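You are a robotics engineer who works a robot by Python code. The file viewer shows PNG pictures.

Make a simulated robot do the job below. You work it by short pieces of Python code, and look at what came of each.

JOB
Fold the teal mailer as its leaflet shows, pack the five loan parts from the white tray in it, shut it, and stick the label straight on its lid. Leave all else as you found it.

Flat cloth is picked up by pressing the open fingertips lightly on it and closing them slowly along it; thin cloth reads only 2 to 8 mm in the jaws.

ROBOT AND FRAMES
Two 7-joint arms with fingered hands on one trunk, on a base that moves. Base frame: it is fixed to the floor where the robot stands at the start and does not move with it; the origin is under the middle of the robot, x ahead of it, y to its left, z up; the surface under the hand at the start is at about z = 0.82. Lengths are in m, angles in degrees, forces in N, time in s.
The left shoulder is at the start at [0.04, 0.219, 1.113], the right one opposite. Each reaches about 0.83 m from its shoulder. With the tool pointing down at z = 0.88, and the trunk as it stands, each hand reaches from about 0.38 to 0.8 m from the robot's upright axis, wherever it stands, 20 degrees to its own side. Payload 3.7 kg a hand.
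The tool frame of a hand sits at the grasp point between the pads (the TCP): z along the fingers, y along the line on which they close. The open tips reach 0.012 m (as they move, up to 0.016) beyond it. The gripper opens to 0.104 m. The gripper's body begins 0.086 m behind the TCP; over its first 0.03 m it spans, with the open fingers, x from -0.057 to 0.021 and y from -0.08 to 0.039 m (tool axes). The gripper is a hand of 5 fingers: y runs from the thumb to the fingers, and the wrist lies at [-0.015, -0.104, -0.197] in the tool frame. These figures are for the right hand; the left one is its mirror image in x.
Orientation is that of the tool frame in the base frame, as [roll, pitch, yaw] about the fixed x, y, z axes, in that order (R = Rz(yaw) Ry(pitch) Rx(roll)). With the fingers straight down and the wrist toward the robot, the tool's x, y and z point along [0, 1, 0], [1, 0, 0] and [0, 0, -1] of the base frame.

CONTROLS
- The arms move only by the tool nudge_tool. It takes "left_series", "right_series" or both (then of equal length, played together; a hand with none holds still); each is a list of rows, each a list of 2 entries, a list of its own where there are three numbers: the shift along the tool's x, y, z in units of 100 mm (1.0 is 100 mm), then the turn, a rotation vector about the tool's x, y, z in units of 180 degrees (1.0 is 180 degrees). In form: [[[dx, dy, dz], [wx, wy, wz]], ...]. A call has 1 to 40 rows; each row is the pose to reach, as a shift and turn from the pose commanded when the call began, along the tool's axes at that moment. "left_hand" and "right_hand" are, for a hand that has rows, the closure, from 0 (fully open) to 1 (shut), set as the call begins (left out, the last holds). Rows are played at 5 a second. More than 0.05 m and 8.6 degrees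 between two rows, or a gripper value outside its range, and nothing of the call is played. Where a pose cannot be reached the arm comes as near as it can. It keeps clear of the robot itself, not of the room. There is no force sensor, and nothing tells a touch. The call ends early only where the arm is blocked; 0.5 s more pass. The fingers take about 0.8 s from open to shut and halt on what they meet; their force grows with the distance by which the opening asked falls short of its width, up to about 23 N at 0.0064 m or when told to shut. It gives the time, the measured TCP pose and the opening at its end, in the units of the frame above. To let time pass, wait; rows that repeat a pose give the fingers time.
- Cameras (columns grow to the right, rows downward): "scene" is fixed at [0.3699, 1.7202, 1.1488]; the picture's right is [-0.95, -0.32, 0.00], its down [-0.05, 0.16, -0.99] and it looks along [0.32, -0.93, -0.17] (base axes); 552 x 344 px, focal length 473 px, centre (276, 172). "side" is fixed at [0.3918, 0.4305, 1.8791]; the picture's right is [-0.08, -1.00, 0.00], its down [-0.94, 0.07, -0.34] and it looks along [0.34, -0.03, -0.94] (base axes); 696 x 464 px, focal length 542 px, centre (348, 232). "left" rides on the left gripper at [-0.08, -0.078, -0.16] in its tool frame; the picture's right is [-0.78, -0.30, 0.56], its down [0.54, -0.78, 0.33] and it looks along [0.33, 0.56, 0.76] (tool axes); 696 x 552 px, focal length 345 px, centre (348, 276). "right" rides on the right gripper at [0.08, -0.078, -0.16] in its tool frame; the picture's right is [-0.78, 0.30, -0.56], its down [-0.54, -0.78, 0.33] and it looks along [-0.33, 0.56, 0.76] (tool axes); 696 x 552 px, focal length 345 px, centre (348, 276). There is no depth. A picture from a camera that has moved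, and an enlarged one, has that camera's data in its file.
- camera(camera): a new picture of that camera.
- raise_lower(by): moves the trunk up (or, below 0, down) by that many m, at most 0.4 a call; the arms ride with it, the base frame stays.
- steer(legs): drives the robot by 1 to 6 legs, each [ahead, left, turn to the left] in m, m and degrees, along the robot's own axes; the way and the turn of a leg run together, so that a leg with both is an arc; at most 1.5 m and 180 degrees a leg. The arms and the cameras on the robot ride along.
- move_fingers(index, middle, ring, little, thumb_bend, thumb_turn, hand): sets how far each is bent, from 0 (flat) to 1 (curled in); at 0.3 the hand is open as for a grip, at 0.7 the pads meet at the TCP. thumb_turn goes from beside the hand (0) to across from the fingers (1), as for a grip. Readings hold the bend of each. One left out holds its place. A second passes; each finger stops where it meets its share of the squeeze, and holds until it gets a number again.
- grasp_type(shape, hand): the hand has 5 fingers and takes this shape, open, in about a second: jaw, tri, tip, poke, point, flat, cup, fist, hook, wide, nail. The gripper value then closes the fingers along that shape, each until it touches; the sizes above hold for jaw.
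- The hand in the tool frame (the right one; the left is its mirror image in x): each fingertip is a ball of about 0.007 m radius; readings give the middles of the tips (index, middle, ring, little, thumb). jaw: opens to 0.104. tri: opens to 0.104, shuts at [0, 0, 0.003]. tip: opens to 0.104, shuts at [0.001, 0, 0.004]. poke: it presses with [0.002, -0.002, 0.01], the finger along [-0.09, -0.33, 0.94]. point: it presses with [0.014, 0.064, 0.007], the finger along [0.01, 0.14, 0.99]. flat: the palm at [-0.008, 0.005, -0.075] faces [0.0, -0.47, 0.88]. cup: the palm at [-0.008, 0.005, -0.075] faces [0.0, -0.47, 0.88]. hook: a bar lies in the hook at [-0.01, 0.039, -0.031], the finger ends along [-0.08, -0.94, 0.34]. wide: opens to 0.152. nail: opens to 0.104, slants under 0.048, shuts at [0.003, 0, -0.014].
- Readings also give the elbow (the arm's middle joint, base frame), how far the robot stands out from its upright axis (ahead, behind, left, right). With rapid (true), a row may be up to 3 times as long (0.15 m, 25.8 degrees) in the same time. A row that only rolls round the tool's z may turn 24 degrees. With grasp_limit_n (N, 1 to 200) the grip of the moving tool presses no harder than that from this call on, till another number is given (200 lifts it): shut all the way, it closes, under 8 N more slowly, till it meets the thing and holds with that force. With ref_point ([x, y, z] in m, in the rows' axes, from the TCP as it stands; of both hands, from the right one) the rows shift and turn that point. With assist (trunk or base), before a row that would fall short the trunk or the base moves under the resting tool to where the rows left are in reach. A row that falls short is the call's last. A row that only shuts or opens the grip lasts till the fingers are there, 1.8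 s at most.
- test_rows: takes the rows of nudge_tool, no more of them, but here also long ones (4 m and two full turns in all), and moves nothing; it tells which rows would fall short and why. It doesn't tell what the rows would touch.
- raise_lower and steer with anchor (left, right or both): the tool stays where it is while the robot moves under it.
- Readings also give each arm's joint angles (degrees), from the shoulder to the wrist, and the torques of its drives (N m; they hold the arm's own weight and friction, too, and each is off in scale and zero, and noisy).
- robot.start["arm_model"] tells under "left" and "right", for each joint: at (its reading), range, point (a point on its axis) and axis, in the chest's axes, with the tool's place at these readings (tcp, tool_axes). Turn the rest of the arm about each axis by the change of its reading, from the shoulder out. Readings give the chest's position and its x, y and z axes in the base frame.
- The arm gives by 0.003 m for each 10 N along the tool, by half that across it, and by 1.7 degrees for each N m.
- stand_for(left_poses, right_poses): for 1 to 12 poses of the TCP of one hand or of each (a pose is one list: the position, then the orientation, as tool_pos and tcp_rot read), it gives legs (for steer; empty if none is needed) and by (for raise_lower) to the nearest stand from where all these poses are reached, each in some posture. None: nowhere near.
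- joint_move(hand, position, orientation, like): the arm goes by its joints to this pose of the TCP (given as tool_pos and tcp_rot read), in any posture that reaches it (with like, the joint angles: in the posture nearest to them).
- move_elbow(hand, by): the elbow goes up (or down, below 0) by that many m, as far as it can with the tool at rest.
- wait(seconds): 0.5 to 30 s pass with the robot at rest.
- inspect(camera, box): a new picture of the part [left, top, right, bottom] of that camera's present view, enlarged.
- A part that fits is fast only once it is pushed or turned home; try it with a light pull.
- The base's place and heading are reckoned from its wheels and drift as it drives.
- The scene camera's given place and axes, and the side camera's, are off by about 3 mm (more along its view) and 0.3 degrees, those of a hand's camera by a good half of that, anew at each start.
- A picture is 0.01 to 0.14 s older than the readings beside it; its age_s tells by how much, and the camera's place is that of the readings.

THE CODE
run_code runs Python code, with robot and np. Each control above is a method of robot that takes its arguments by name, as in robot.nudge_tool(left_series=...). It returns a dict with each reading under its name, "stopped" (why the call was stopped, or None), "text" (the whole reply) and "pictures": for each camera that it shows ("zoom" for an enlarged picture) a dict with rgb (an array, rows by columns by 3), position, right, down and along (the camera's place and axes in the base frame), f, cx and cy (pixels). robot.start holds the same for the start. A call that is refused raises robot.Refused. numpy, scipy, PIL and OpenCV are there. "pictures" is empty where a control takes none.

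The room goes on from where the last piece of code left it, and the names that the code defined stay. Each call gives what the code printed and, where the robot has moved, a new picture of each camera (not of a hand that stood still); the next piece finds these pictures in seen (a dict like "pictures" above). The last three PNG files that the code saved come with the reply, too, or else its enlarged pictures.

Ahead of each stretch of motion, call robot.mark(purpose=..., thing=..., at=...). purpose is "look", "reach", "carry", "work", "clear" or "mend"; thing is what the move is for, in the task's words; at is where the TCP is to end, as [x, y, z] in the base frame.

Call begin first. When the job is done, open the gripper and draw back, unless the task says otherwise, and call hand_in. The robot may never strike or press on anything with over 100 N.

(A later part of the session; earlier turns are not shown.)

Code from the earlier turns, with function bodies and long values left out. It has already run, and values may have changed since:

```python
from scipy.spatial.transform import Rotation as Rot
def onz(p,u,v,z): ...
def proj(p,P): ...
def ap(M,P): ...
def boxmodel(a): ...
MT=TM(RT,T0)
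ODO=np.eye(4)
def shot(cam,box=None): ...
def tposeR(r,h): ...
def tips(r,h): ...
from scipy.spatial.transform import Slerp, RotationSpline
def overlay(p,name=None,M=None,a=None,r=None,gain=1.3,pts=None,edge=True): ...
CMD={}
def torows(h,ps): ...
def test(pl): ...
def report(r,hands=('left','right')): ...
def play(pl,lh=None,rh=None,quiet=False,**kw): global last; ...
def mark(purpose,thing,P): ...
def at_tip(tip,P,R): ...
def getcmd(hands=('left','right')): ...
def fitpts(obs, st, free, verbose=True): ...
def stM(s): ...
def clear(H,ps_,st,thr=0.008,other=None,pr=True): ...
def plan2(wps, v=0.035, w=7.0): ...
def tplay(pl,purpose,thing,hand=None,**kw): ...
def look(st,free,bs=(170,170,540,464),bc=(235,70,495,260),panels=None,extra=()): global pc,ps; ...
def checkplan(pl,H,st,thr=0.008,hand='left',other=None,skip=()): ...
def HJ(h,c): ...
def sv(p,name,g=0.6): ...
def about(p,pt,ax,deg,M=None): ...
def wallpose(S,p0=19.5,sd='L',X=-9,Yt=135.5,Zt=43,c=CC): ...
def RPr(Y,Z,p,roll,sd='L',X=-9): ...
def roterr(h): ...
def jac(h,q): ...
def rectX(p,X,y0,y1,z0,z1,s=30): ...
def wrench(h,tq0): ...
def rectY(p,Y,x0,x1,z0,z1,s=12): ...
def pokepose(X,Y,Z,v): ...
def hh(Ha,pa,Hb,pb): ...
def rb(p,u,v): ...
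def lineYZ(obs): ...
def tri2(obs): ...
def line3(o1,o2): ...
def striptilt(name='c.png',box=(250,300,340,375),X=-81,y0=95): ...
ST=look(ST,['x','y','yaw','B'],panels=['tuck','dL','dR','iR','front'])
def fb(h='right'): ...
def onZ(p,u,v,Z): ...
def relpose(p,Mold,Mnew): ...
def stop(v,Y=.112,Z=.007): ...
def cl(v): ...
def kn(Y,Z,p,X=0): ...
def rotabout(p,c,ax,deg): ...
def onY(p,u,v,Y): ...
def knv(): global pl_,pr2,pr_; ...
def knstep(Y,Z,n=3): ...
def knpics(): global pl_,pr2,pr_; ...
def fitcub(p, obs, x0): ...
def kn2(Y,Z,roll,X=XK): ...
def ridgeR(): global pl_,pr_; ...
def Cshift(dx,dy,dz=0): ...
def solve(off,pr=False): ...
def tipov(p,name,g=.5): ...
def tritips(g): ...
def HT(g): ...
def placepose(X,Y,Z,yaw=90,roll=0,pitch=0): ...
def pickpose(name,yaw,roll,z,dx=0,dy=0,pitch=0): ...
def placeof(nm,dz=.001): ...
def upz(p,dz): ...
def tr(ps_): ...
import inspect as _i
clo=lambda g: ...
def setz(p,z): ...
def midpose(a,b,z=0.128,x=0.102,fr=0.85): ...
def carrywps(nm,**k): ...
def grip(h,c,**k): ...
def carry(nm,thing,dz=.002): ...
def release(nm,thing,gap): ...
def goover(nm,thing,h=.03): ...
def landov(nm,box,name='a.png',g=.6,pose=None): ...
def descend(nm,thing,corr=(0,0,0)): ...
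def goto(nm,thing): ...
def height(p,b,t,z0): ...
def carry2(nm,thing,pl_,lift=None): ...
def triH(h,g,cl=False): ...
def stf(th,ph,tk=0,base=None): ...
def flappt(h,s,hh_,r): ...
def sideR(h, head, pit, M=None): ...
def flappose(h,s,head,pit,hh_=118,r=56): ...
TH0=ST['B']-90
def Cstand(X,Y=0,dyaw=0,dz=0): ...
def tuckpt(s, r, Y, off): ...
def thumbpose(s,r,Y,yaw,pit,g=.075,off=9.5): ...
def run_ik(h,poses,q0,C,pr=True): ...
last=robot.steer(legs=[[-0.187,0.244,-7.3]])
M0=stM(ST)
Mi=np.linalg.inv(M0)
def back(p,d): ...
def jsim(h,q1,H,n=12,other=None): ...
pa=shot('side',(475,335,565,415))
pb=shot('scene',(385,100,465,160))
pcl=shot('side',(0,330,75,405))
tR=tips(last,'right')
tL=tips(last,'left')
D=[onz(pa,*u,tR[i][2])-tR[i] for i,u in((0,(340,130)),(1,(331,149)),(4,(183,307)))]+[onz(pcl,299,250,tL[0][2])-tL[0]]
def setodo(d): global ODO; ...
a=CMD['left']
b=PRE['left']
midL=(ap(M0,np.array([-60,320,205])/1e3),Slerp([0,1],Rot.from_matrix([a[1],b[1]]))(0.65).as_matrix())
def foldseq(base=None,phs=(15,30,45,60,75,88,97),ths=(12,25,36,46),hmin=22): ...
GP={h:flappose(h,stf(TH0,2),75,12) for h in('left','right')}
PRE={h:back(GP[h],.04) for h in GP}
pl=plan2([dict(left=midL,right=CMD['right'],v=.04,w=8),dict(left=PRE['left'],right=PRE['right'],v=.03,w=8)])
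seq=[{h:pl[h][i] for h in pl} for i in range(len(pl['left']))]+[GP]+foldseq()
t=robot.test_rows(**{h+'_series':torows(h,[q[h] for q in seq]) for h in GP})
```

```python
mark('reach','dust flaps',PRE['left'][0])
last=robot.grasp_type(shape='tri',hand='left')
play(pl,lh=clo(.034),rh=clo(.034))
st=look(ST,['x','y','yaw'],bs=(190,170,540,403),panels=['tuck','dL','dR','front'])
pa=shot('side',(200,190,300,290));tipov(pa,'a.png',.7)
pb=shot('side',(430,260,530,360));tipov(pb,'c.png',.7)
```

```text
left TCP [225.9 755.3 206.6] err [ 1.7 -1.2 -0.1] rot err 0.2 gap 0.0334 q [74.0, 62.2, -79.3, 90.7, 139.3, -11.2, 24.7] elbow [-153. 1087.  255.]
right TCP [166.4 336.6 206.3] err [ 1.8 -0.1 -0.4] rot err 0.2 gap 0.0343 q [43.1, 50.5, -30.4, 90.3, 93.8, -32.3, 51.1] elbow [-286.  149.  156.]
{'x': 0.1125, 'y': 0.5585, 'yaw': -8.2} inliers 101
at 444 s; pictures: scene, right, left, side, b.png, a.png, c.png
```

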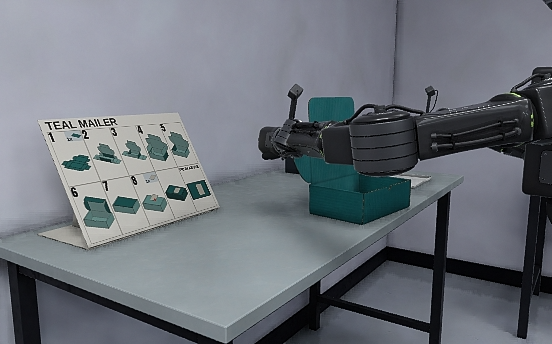

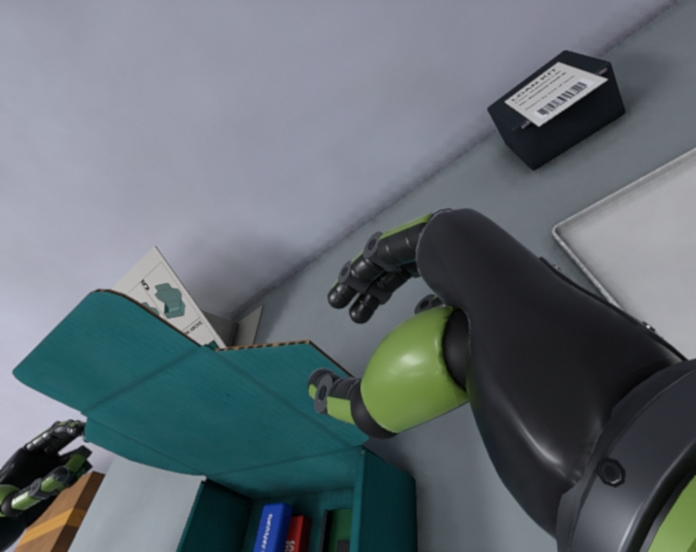

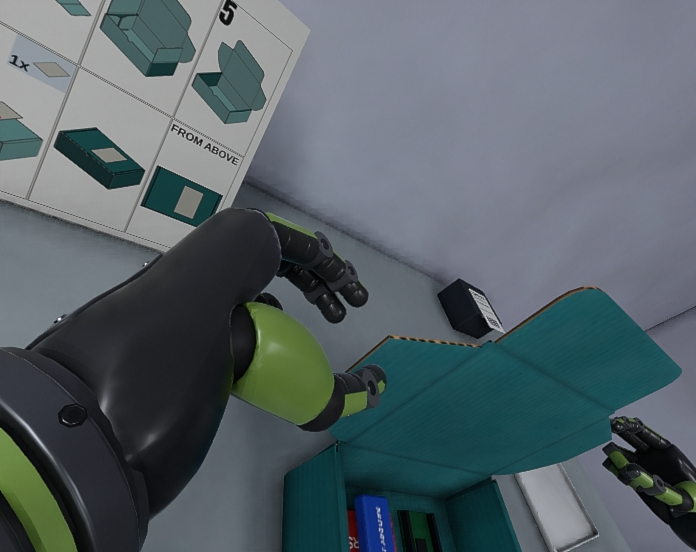

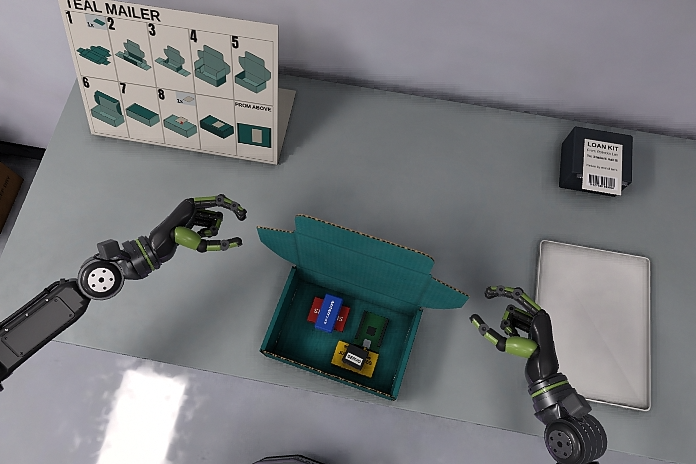

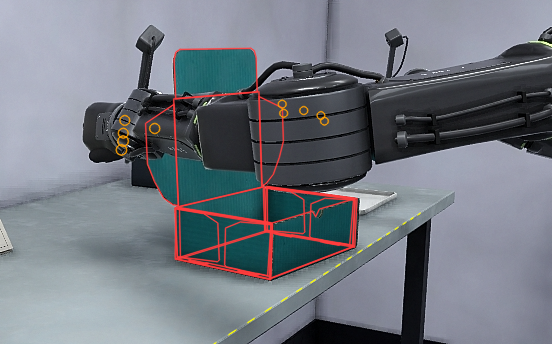

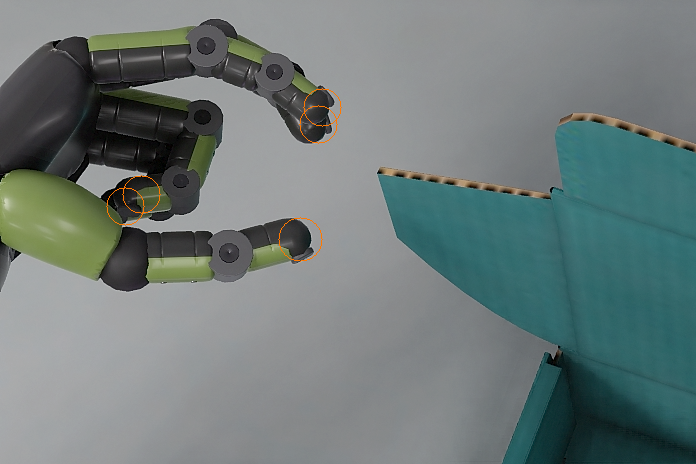

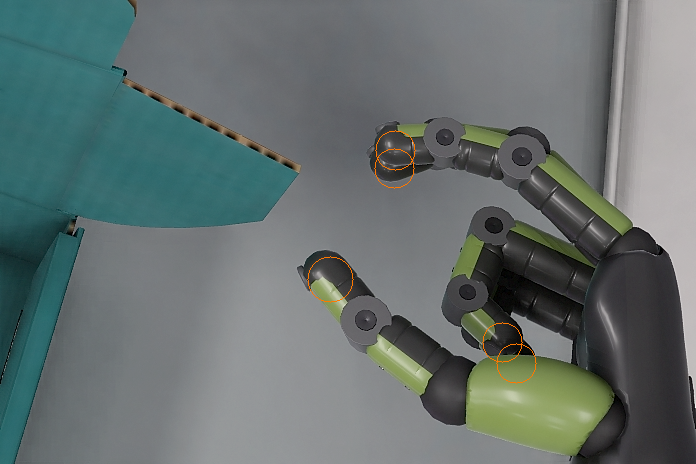

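```python
last=robot.move_elbow(hand='left',by=-0.11);getcmd(['left']);report(last,['left'])
BIAS={'left':np.array([.002,.0013,0]),'right':np.array([.003,.0006,0])}
def bz(h,p): return (p[0]-BIAS[h],p[1])
pl=plan2([dict(left=bz('left',GP['left']),right=bz('right',GP['right']),v=.014)])
tplay(pl,'reach','dust flaps','left')
pa=shot('side',(200,190,300,290));tipov(pa,'a.png',.7)
pb=shot('side',(430,260,530,360));tipov(pb,'c.png',.7)
```

```text
left aim-record [0.3 0.1 0. ] 0.06 deg res 0.0011
left TCP [224.5 755.4 206.9] err [-0.1 -1.3  0.2] rot err 0.3 gap 0.0334 q [42.0, 48.6, -28.1, 90.8, 91.1, -33.7, 51.8] elbow [-160. 1047.  149.]
left TCP [227.  716.6 199.9] err [0.  0.2 1.5] rot err 0.2 gap 0.0334 q [43.8, 44.7, -32.1, 91.5, 82.2, -31.4, 59.1] elbow [-146. 1031.  142.]
right TCP [178.5 371.5 199. ] err [ 1.5 -0.5  0.6] rot err 0.1 gap 0.0343 q [44.7, 47.0, -34.2, 91.4, 85.0, -29.8, 58.5] elbow [-273.  163.  148.]
at 447 s; pictures: scene, right, left, side, a.png, c.png
```

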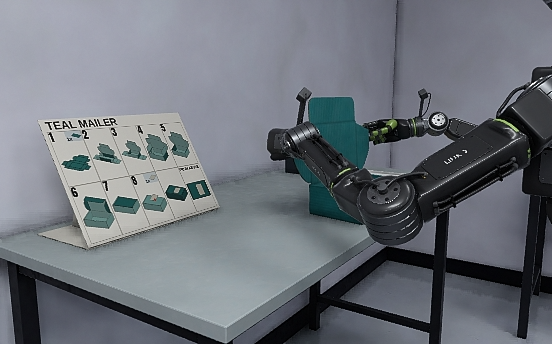

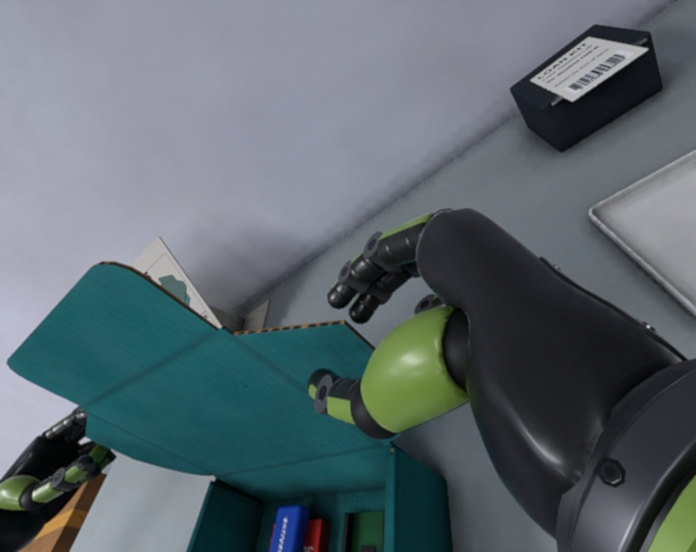

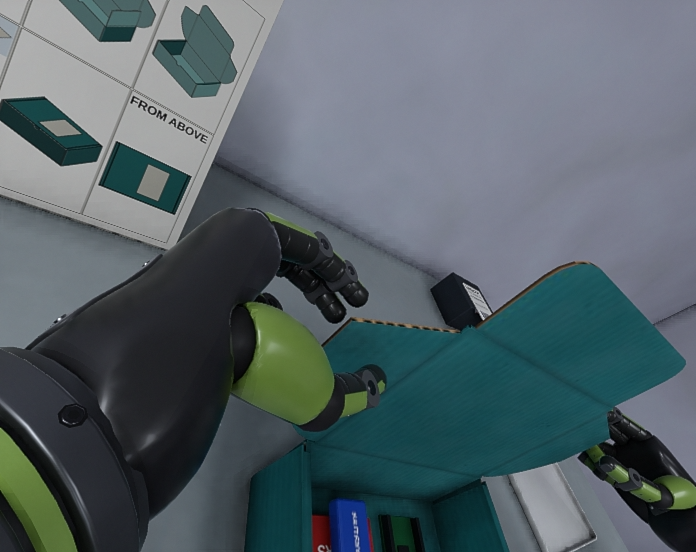

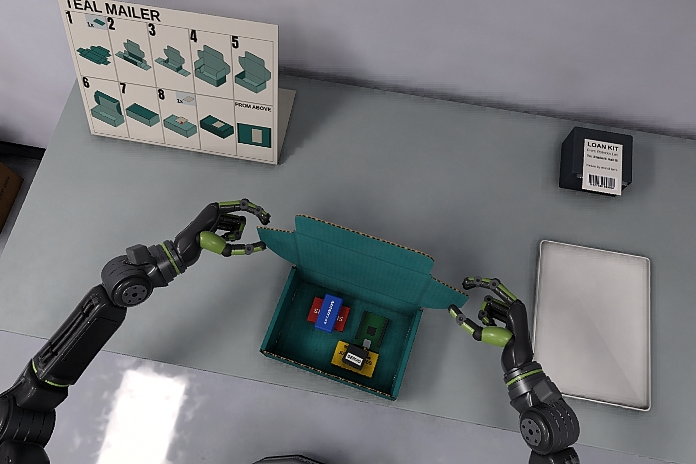

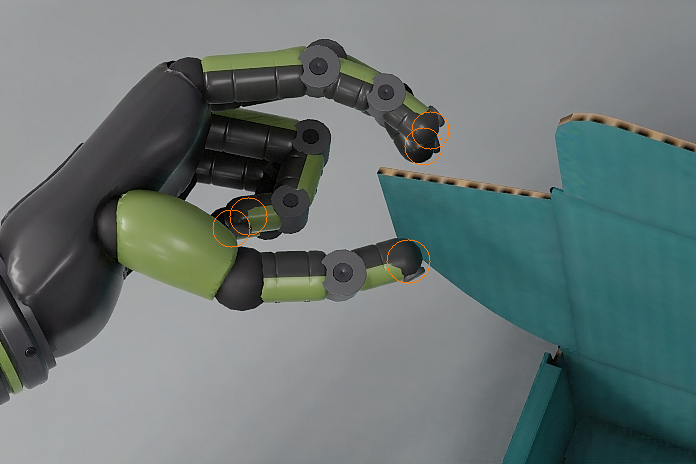

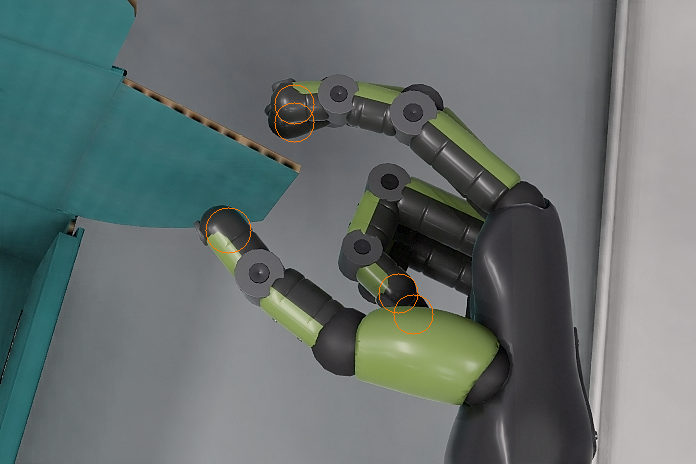

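```python
play({h:[CMD[h]] for h in('left','right')},lh=1.0,rh=1.0,grasp_limit_n=10)
for h in('left','right'): print(h,last[h+'_fingertips'])
st=look(ST,['x','y','yaw','lid','dL','dR'],bs=(190,170,540,403),panels=['tuck','dL','dR','front'])
pa=shot('side',(200,190,300,290));tipov(pa,'b.png',.7)
pb=shot('side',(430,260,530,360));tipov(pb,'c.png',.7)
def flapco(h,s):
    A=np.linalg.inv(stM(s)@boxmodel(s)['dL' if h=='left' else 'dR'][0]);t=ap(A,tips(last,h)[[0,1,4]])*1e3
    return np.c_[t[:,0]-160,np.abs(t[:,1])-115,t[:,2]+1.5].round(1)
for h in('left','right'): print(h,flapco(h,st))
```

```text
left TCP [227.1 716.7 199.4] err [0.1 0.3 1. ] rot err 0.2 gap 0.0 q [43.8, 44.7, -32.1, 91.5, 82.2, -31.4, 59.1] elbow [-146. 1031.  142.]
right TCP [178.6 372.  198.9] err [1.7 0.  0.5] rot err 0.1 gap 0.0012 q [44.7, 47.0, -34.2, 91.4, 85.0, -29.8, 58.4] elbow [-273.  163.  148.]
left [[-0.0088, 0.0043, 0.0036], [0.0075, 0.0035, 0.004], [0.0245, -0.0058, -0.0648], [0.0369, -0.0062, -0.0698], [-0.002, -0.0086, 0.0029]]
right [[0.0091, 0.0054, 0.0029], [-0.0092, 0.0042, 0.0033], [-0.0255, -0.0057, -0.0645], [-0.0366, -0.006, -0.0703], [0.0, -0.0092, 0.0017]]
{'x': 0.1127, 'y': 0.5582, 'yaw': -8.1, 'lid': 1.6, 'dL': 2.8, 'dR': 1.6} inliers 101
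left [[127.7  53.8  -6.4]
 [111.7  56.5  -5.6]
 [120.7  53.1   6.4]]
right [[127.7  56.6  -7.1]
 [109.7  59.7  -5.9]
 [118.5  56.2   7.4]]
at 450 s; pictures: scene, right, left, side, a.png, b.png, c.png
```

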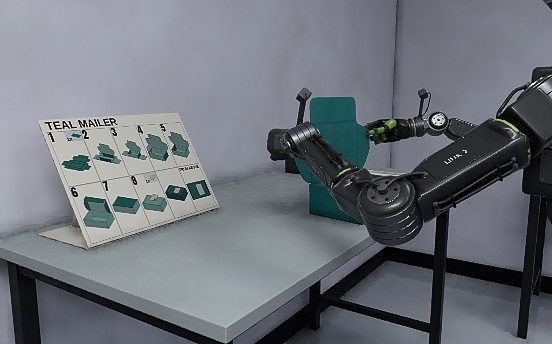

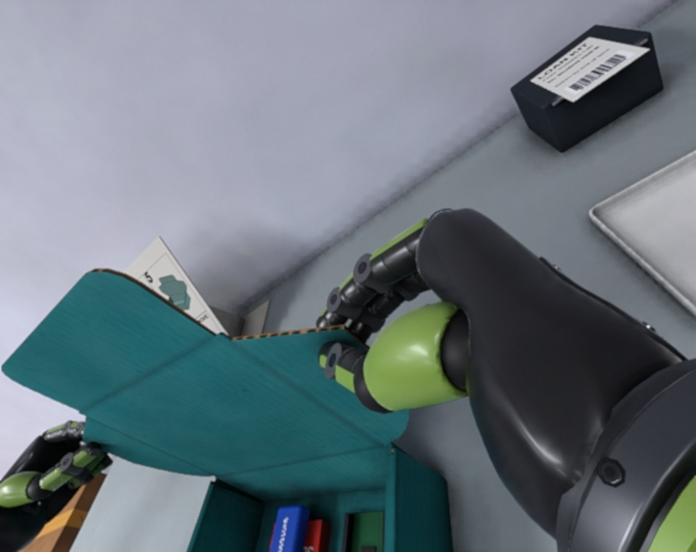

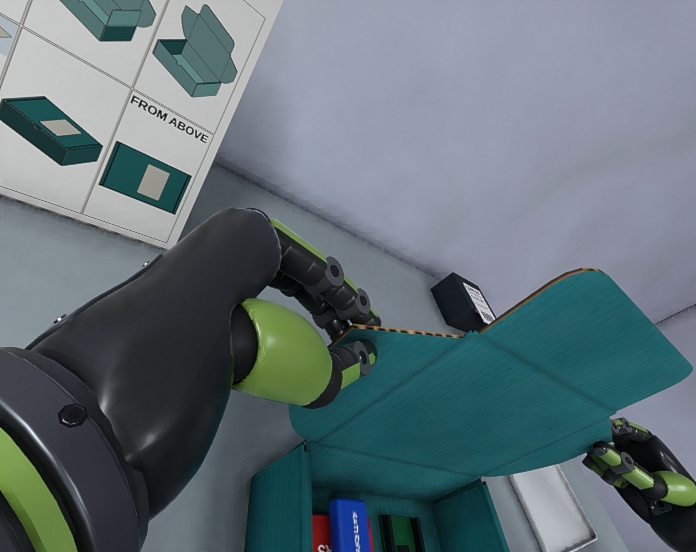

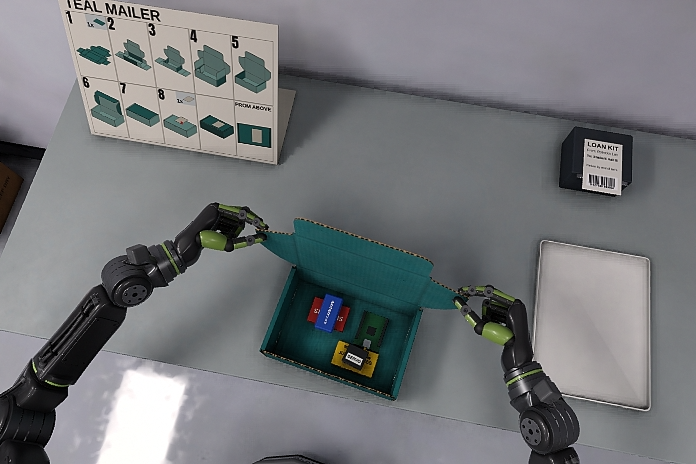

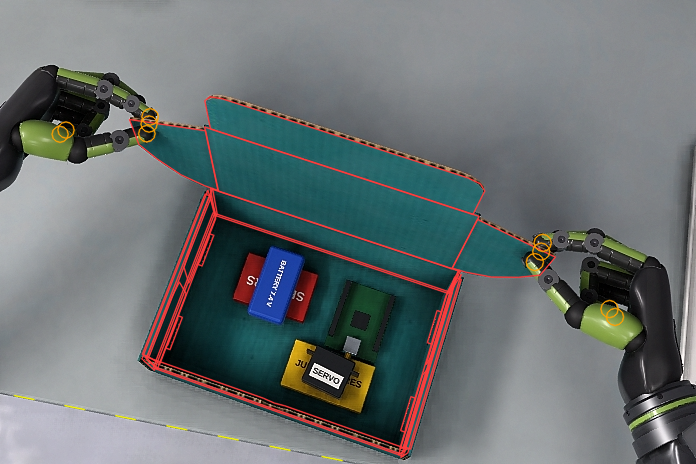

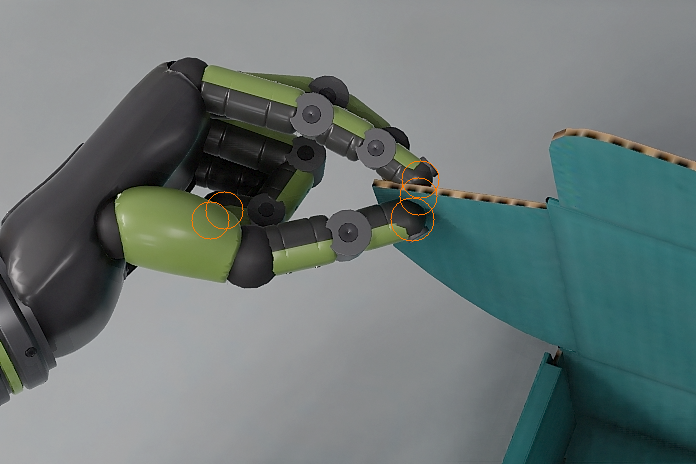

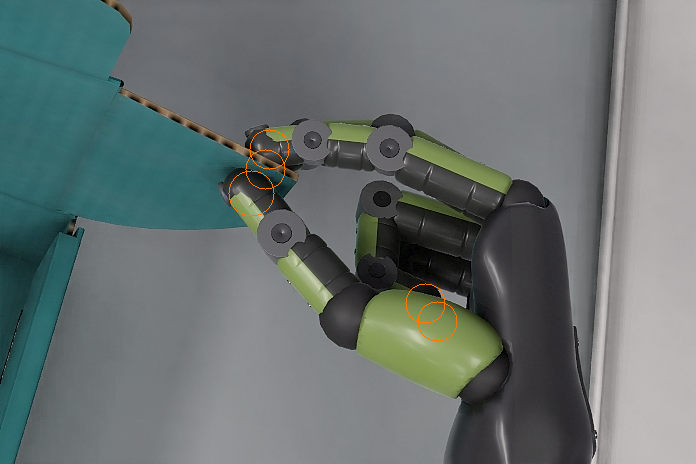

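```python
def flappose(h,s,head,pit,hh_=119.3,r=56.5): return at_tip(np.array([0,-.0025,.003]),flappt(h,s,hh_,r),sideR(h,head,pit))
s0=stf(TH0+1.6,2.2)
DEL={h:CMD[h][0]-flappose(h,s0,75,12)[0] for h in('left','right')};print({h:(DEL[h]*1e3).round(1) for h in DEL})
def both(th,ph,hd,pit,base=None,**k):
    s=stf(th,ph,0,base);d={h:(flappose(h,s,hd,pit)[0]+DEL[h],flappose(h,s,hd,pit)[1]) for h in DEL};d.update(k);return d
W=[both(TH0+1.6+2.5*ph/97,ph,np.interp(ph,[2,25,50,75,97],[75,60,44,30,22]),12,v=.012,w=6) for ph in(12,25,37,50,62,75,86,97)]
pl=plan2(W);print(len(pl['left']))
tplay(pl,'work','dust flaps','left')
for h in('left','right'): print(h,last[h+'_fingertips'])
st=look(stf(0,97),['x','y','yaw','lid','dL','dR'],bs=(190,170,540,403),panels=['tuck','dL','dR','front'])
p=shot('right');sv(p,'c.png',.6)
for h in('left','right'): print(h,flapco(h,st))
```

```text
{'left': array([-1.2, -2.1, -1.3]), 'right': array([-2. , -0.1, -1.3])}
11
left TCP [156.3 667.5 200.2] err [0.2 5.1 1.8] rot err 0.8 gap 0.0 q [30.0, 9.7, -36.4, 120.5, -35.3, -84.4, 125.6] elbow [-172.  861.   33.]
right TCP [123.1 437.9 200.2] err [-0.9 -5.7  1.8] rot err 1.1 gap 0.0013 q [29.9, 11.5, -36.2, 121.4, -34.5, -84.8, 126.2] elbow [-247.  334.   33.]
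left [[-0.0095, 0.0048, 0.0039], [0.008, 0.003, 0.0038], [0.0256, -0.0034, -0.0659], [0.0372, -0.0054, -0.0711], [-0.0008, -0.0094, 0.0033]]
right [[0.0091, 0.0054, 0.0029], [-0.0086, 0.0045, 0.0043], [-0.0253, -0.0043, -0.0647], [-0.0366, -0.006, -0.0703], [0.0011, -0.0108, 0.0033]]
{'x': 0.1131, 'y': 0.5579, 'yaw': -8.7, 'lid': 4.2, 'dL': 97.9, 'dR': 103.2} inliers 94
left [[129.   52.7  -9.7]
 [111.9  56.8  -9.9]
 [120.6  61.5   1.6]]
right [[128.9  49.7 -17.2]
 [111.3  52.1 -17.8]
 [120.9  60.   -4.6]]
at 452 s; pictures: scene, right, left, side, a.png, b.png, c.png
```

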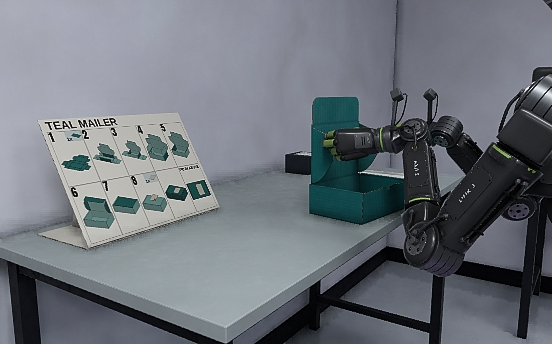

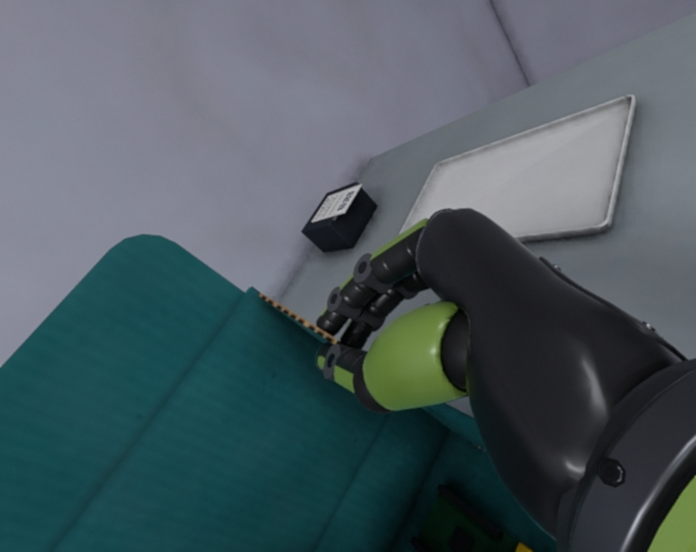

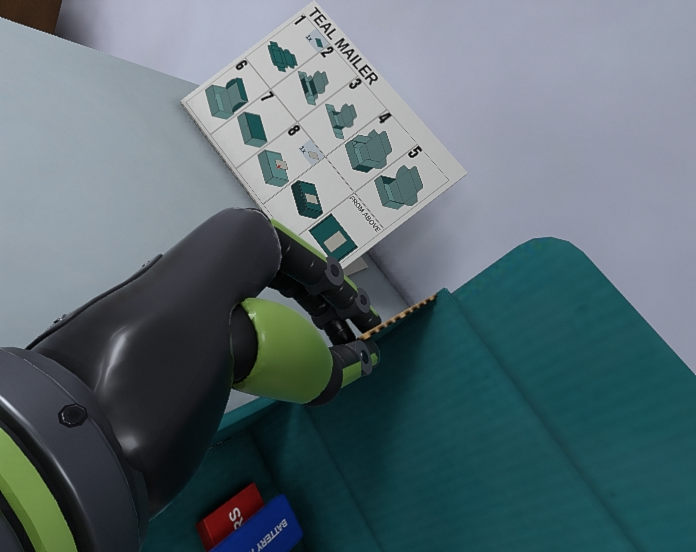

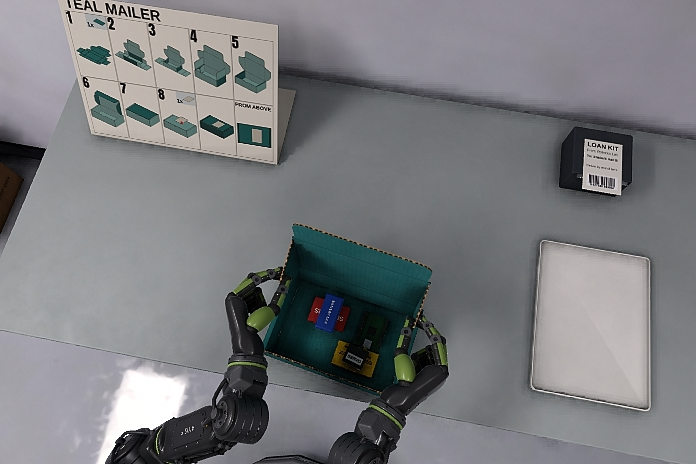

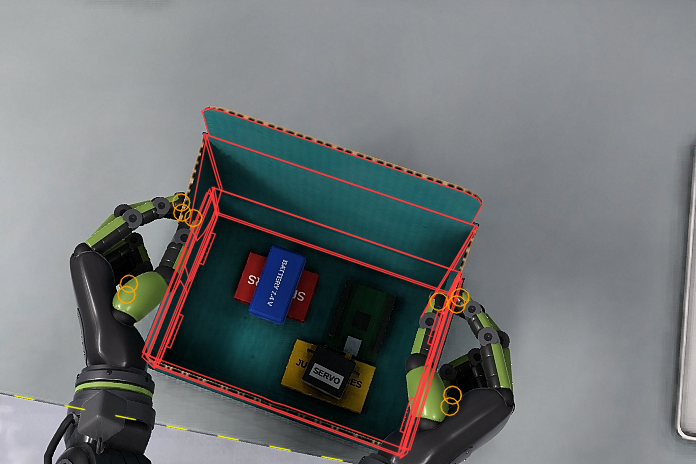

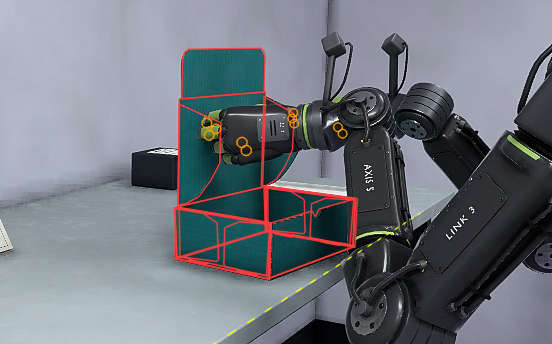

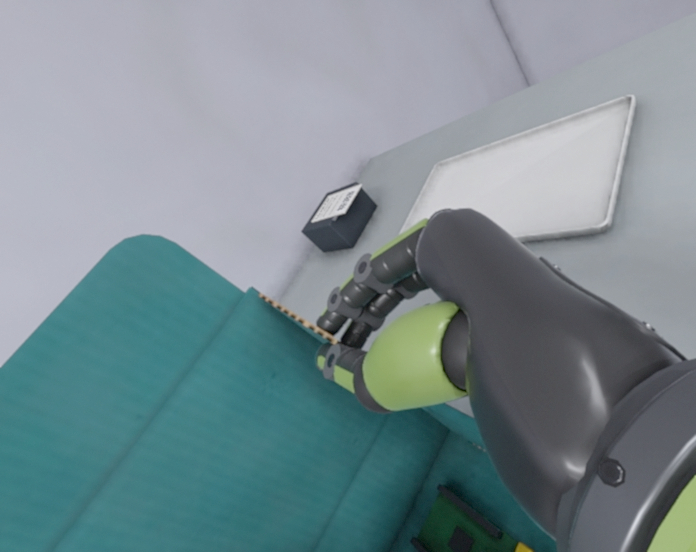

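```python
def pinchB(h,M=None):
    t=tips(last,h);return ap(Mi if M is None else np.linalg.inv(M),((t[0]+t[1])/2+t[4])/2)*1e3
for h in('left','right'): print(h,pinchB(h).round(1))
pa=shot('side',(245,215,335,335));sv(pa,'a.png',.55)
pb=shot('side',(375,255,465,375));sv(pb,'b.png',.55)
```

```text
left [ 30.2 110.4 197.2]
right [  29.3 -113.7  197.1]
at 452 s; pictures: a.png, b.png
```

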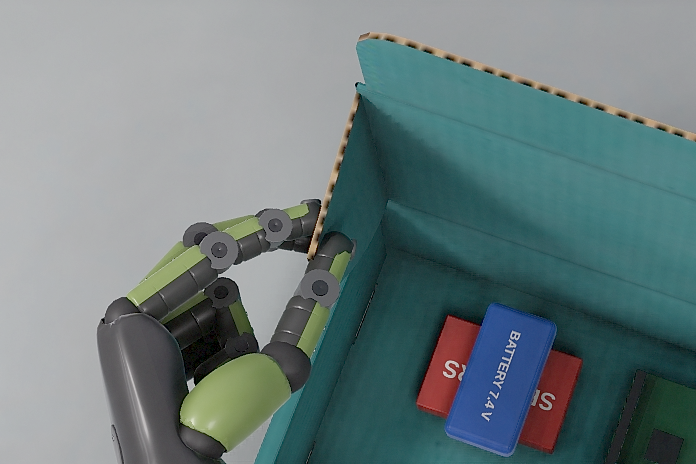

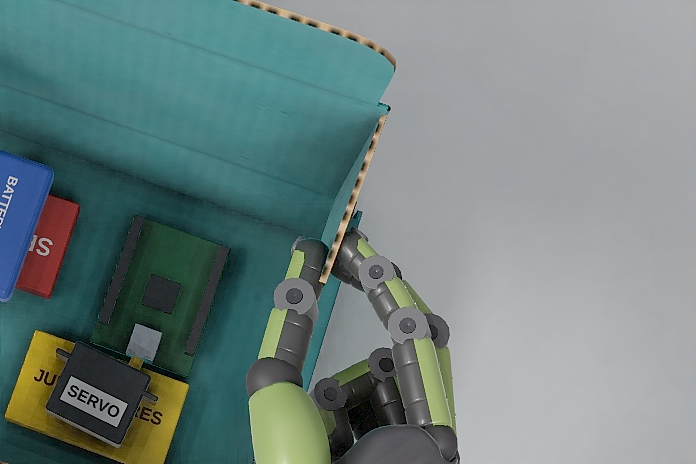

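```python
obs=[('dL',(313,115,-1.5),pa,357,92),('dL',(290,184,-1.5),pa,311,258),('dR',(313,-115,-1.5),pb,384,115),('dR',(290,-184,-1.5),pb,323,282)]
s1=fitpts(obs,stf(0,95),['y','lid','dL','dR'])
for u in[(357,92),(311,258)]: print(onZ(pa,*u,231 if u[1]<200 else 208))
for u in[(384,115),(323,282)]: print(onZ(pb,*u,231 if u[1]<200 else 208))
```

```text
{'y': 0.5575, 'lid': 4.5, 'dL': 92.5, 'dR': 92.2} res mm [-0.1, 0.6, -0.3, 1.5, 0.2, -1.3, 0.2, -0.7]
[ 86.2 114.2 231. ]
[ 18.3 111.2 208. ]
[  84.1 -115.8  231. ]
[  16.  -112.9  208. ]
at 452 s; pictures: none, as the robot has not moved
```

```python
W=[both(3,104,22,12,v=.012),both(14,105,22,12,v=.018),both(26,105,22,12,v=.018),both(36,104,22,11,v=.012),both(46,103,22,10,v=.012)]
pl=plan2(W);print(len(pl['left']))
tq={h:np.array(last[h+'_joint torques']) for h in DEL}
tplay(pl,'work','lid of the mailer','left')
for h in('left','right'): print(h,last[h+'_fingertips'],pinchB(h).round(1))
st=look(stf(46,98),['x','y','yaw','lid','tuck'],bs=(190,200,540,433),panels=['tuck','front'])
p=shot('right');sv(p,'c.png',.6)
for h in('left','right'): print(h,flapco(h,st))
```

```text
9
left TCP [ 86.  671.1 126. ] err [-2.   4.8  3.7] rot err 1.0 gap 0.0 q [15.2, 16.3, -46.1, 126.2, -49.0, -81.8, 139.8] elbow [-245.  904.    2.]
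right TCP [ 55.1 454.9 125.9] err [-2.4 -4.   3.6] rot err 0.9 gap 0.0004 q [14.7, 18.0, -45.6, 127.1, -48.4, -81.3, 140.4] elbow [-330.  312.    6.]
left [[-0.0101, 0.0062, 0.004], [0.0087, 0.0057, 0.0037], [0.0256, -0.0034, -0.0659], [0.0372, -0.0054, -0.0711], [-0.0008, -0.0094, 0.0033]] [-39.6 105.1 123.2]
right [[0.0089, 0.0072, 0.0049], [-0.01, 0.0047, 0.0053], [-0.0253, -0.0043, -0.0647], [-0.0366, -0.006, -0.0703], [-0.0005, -0.009, 0.0034]] [ -39.3 -107.4  121.7]
{'x': 0.1089, 'y': 0.5584, 'yaw': -8.8, 'lid': 46.4, 'tuck': -4.1} inliers 50
left [[121.4  50.9  -3.9]
 [110.   65.6  -6.6]
 [119.8  64.4   8.2]]
right [[118.   48.9  -6.6]
 [106.5  64.   -7.4]
 [117.3  63.4   5.4]]
at 455 s; pictures: scene, right, left, side, a.png, b.png, c.png
```

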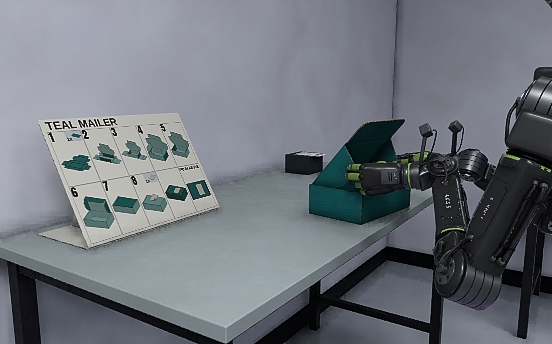

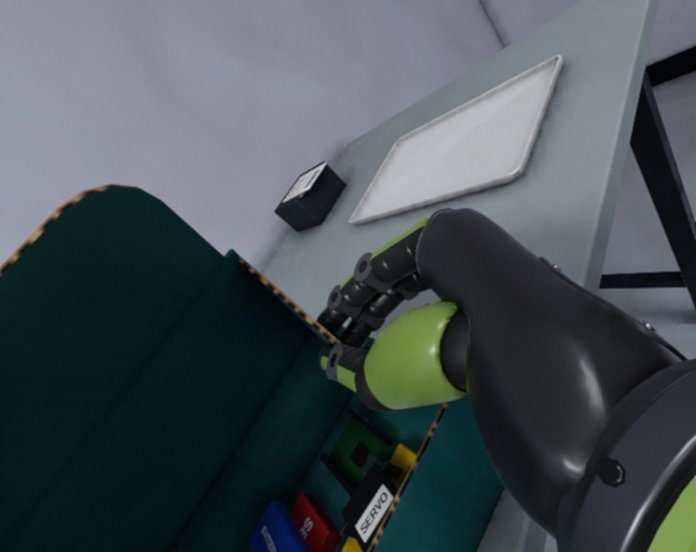

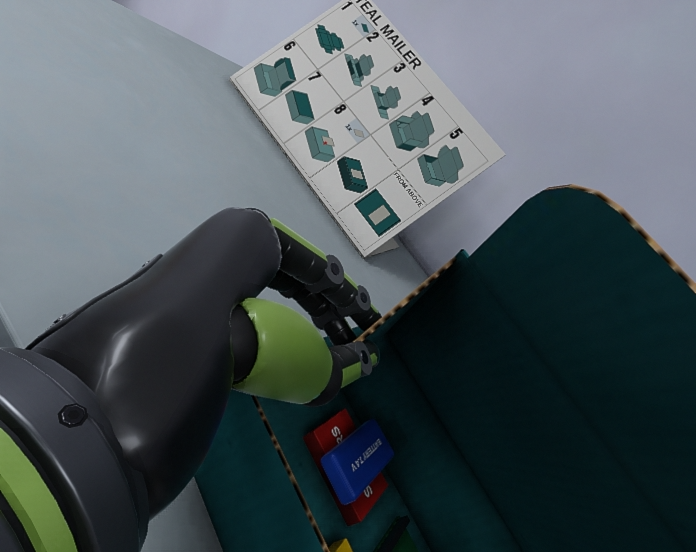

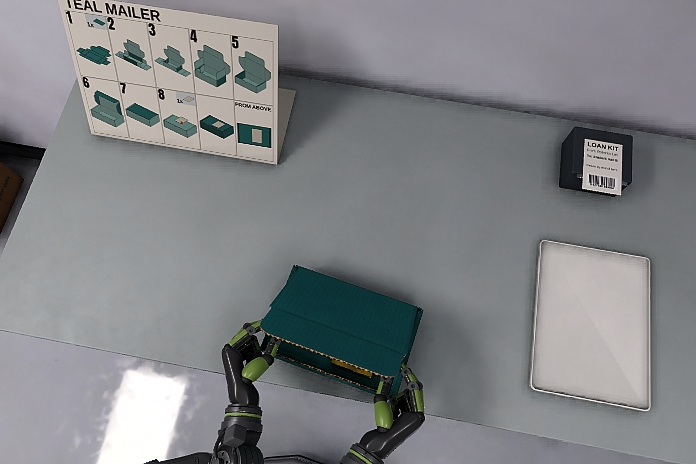

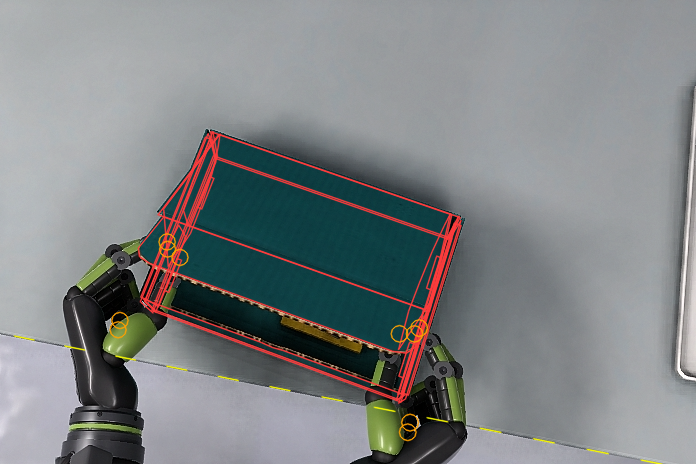

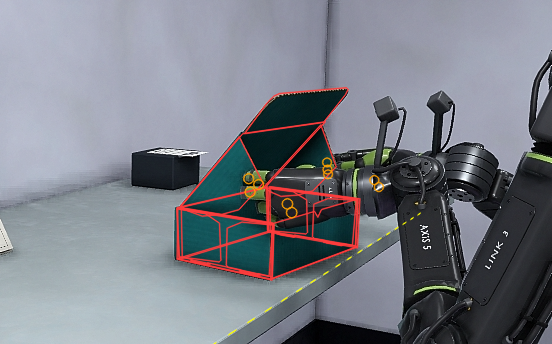

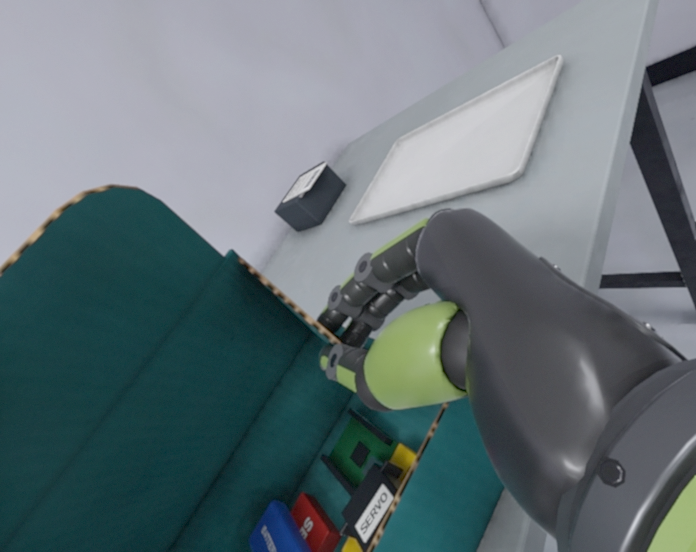

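```python
pa=shot('scene',(298,135,398,230));sv(pa,'a.png',.55)
pb=shot('side',(365,295,455,410));sv(pb,'b.png',.5)
pc2=shot('side',(235,255,325,370));sv(pc2,'c.png',.5)
```

```text
at 455 s; pictures: a.png, b.png, c.png
```

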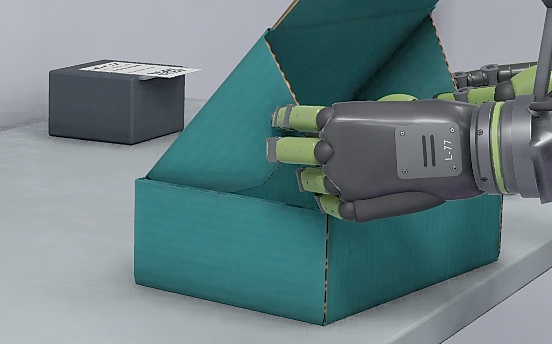

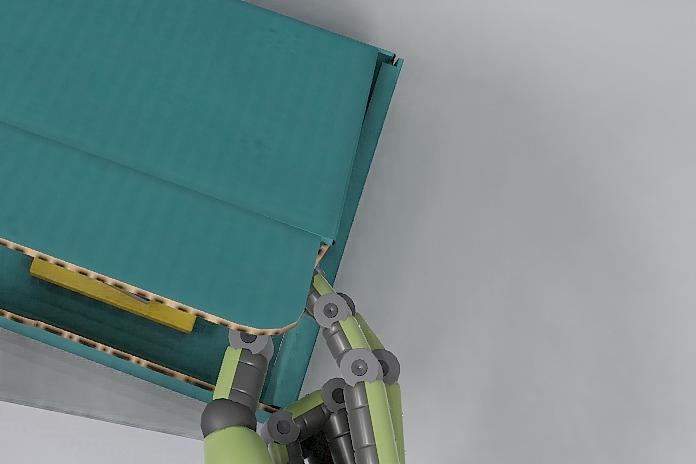

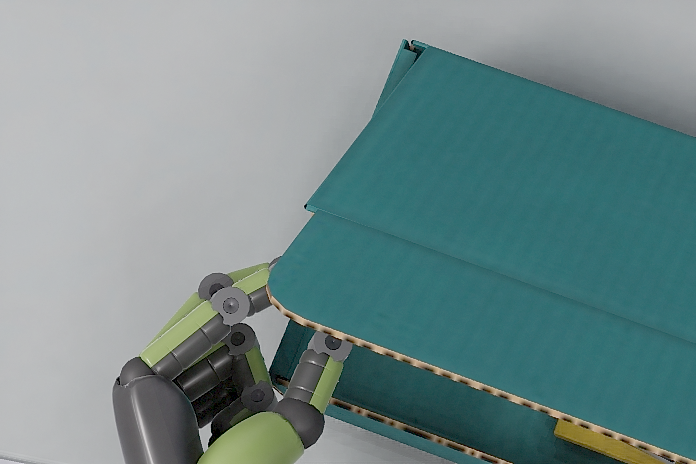

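```python
obs=[('lid',(321,-115,-3),pb,334,241),('lid',(321,115,-3),pc2,306,207),('back',(160,-123,-3),pb,394,53),('back',(160,123,-3),pc2,412,41),
 ('SL',(-83,126,-3),pa,324,323),('SL',(83,126,-3),pa,136,284),('SL',(83,205,-3),pa,136,180)]
s1=fitpts(obs,stf(44,98),['x','y','yaw','lid','B'])
overlay(pa,'a.png',stM(s1),s1,last);overlay(pb,'b.png',stM(s1),s1,last)
for h in('left','right'): print(h,flapco(h,s1),clear(triH(h,.001,True),tposeR(last,h),s1,.02))
```

```text
{'x': 0.111, 'y': 0.5583, 'yaw': -8.7, 'lid': 43.4, 'B': 88.4} res mm [-0.0, -0.0, -0.0, 0.0, 0.1, 0.0, 0.4, 0.2, 0.4, 1.5, -0.9, -0.4, 0.1, 0.1]
left [[119.9  51.   -3.7]
 [108.3  65.6  -6.5]
 [118.2  64.5   8.4]] [('front', 'lit1', 11.3), ('eFL', 'lit1', 12.3), ('dL', 'idxT', -3.3), ('SL', 'lit1', 8.4), ('stL', 'lit1', 9.1), ('iL', 'lit1', 13.2)]
right [[116.8  49.2  -6.8]
 [105.1  64.3  -7.6]
 [115.9  63.7   5.2]] [('front', 'lit2', 12.7), ('eFR', 'lit2', 14.0), ('dR', 'thT', -4.9), ('SR', 'lit2', 10.2), ('stR', 'lit1', 10.6), ('iR', 'lit2', 14.6)]
at 455 s; pictures: a.png, b.png
```

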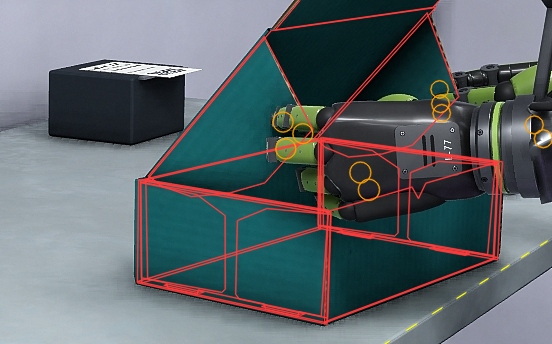

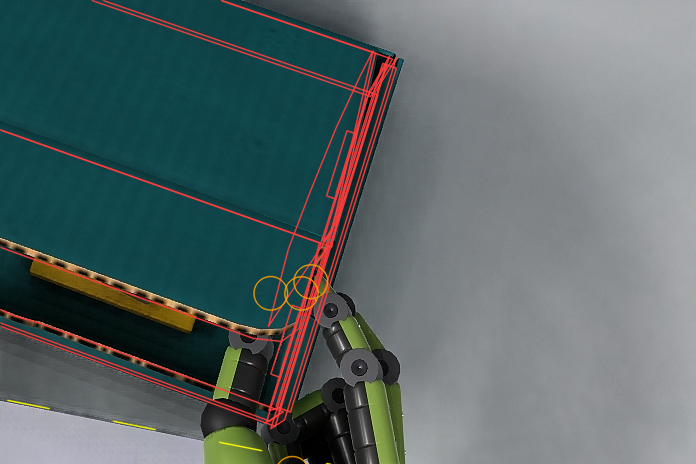

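```python
ST.update(x=s1['x'],y=s1['y'],yaw=s1['yaw'],B=s1['B']);M0=stM(ST);Mi=np.linalg.inv(M0)
def stl(th,tk,dL=98,dR=89):
    s=stf(th,dL,tk);s['dR']=dR;return s
ST=stl(41.8,-3)
def Bp(X,Y,Z): return ap(M0,np.array([X,Y,Z])/1e3)
def slerp(Ra,Rb,u): return Slerp([0,1],Rot.from_matrix([Ra,Rb]))(u).as_matrix()
GT=.054
def tp(th,tk,r,pit,Y=20,yaw=15,off=10): return thumbpose(stl(th,tk),r,Y,yaw,pit,GT,off)
a=CMD['right'];T0=tp(44.5,-3,60,8,off=22)
w1=back(a,.032);w2=(w1[0]+M0[:3,:3]@np.array([-.012,-.055,.025]),slerp(a[1],T0[1],.12))
w3=(Bp(-60,-160,245),slerp(a[1],T0[1],.6));w4=(T0[0]+M0[:3,:3]@np.array([0,-.05,.035]),slerp(a[1],T0[1],.95))
L1=about(CMD['left'],[.083,0,.0785],[0,-1,0],3.0);L1=(L1[0],CMD['left'][1])
plA=plan2([dict(right=w1,v=.018),dict(right=w2,left=CMD['left'],v=.03)]);
plA={h:[CMD[h]]+plA[h] for h in plA}
sav=dict(CMD);CMD['right']=w2
plB=plan2([dict(right=w3,left=L1,v=.04,w=8),dict(right=w4,v=.04,w=8),dict(right=T0,v=.025)]);CMD.update(sav)
HLp=triH('left',.001,True)
checkplan(plA,triH('right',.026),ST,.008,'right',other=HLp);checkplan(plB,triH('right',GT),stl(43,-3),.012,'right',other=HLp)
print(clear(HLp,L1,stl(44.8,70),.012))
arc=[(45,0,60,8),(45,20,57,9),(45,40,54,10),(45,60,51,11),(45,70,49,12),(46,85,47,13),(47,100,45,14),(48,113,43,14),(56,113,41,16),(64,113,38,18),(71,112,34,20)]
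for th,tk,r,pit in arc:
    p=tp(th,tk,r,pit);print(th,tk,(ap(Mi,p[0])*1e3).round(),clear(triH('right',GT),p,stl(th,tk),.02,(HLp,L1) if tk<=70 else None))
print(tr(plA['right'][1:]+plB['right']+[tp(*x) for x in arc]))
```

```text
right (0, [('front', 'lit2', 7.1), ('dR', 'idxT', -1.6), ('SR', 'lit2', 5.3), ('stR', 'lit2', 5.5)])
right (1, [('dR', 'idxT', 0.6)])
right (2, [('dR', 'idxT', 7.3)])
right rows 6
right (8, [('tuck', 'thT', 7.9)])
right (9, [('tuck', 'thT', 11.6)])
right (14, [('tuck', 'thT', 6.7)])
right rows 15
[('front', 'lit1', 1.9), ('eFL', 'lit1', 2.4), ('dL', 'idxT', -7.0), ('SL', 'lit1', -1.7), ('stL', 'lit1', 0.3), ('iL', 'lit1', 4.6)]
45 0 [-32.  29. 248.] [('tuck', 'thT', 0.5)]
45 20 [-45.  29. 232.] [('tuck', 'thT', 0.5)]
45 40 [-50.  29. 215.] [('lid', 'idxT', 19.5), ('tuck', 'thT', 0.5)]
45 60 [-49.  29. 197.] [('lid', 'idxT', 5.9), ('tuck', 'thT', 0.5)]
45 70 [-46.  29. 189.] [('lid', 'idxT', 3.1), ('tuck', 'thT', 0.5)]
46 85 [-42.  29. 176.] [('lid', 'idxT', -0.2), ('tuck', 'thT', 0.5)]
47 100 [-35.  29. 166.] [('lid', 'idxT', -0.2), ('tuck', 'thT', 0.5)]
48 113 [-27.  29. 159.] [('lid', 'ring2', 1.7), ('tuck', 'thT', 0.5)]
56 113 [-36.  28. 141.] [('lid', 'idxT', -0.4), ('tuck', 'thT', 0.5)]
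64 113 [-42.  28. 124.] [('lid', 'idxT', -2.1), ('tuck', 'thT', 0.5)]
71 112 [-46.  28. 110.] [('front', 'thT', 10.2), ('lid', 'idxT', -2.5), ('tuck', 'thT', 0.5)]
right hand would fall short: row 5, 6, 7, 8, 9, 10, 11, 12, 13, 14, 15 (row 5: joint 4 at its end (1 is at the shoulder); short by 0.006 m and 1.0 deg
at 455 s; pictures: scene, side
```

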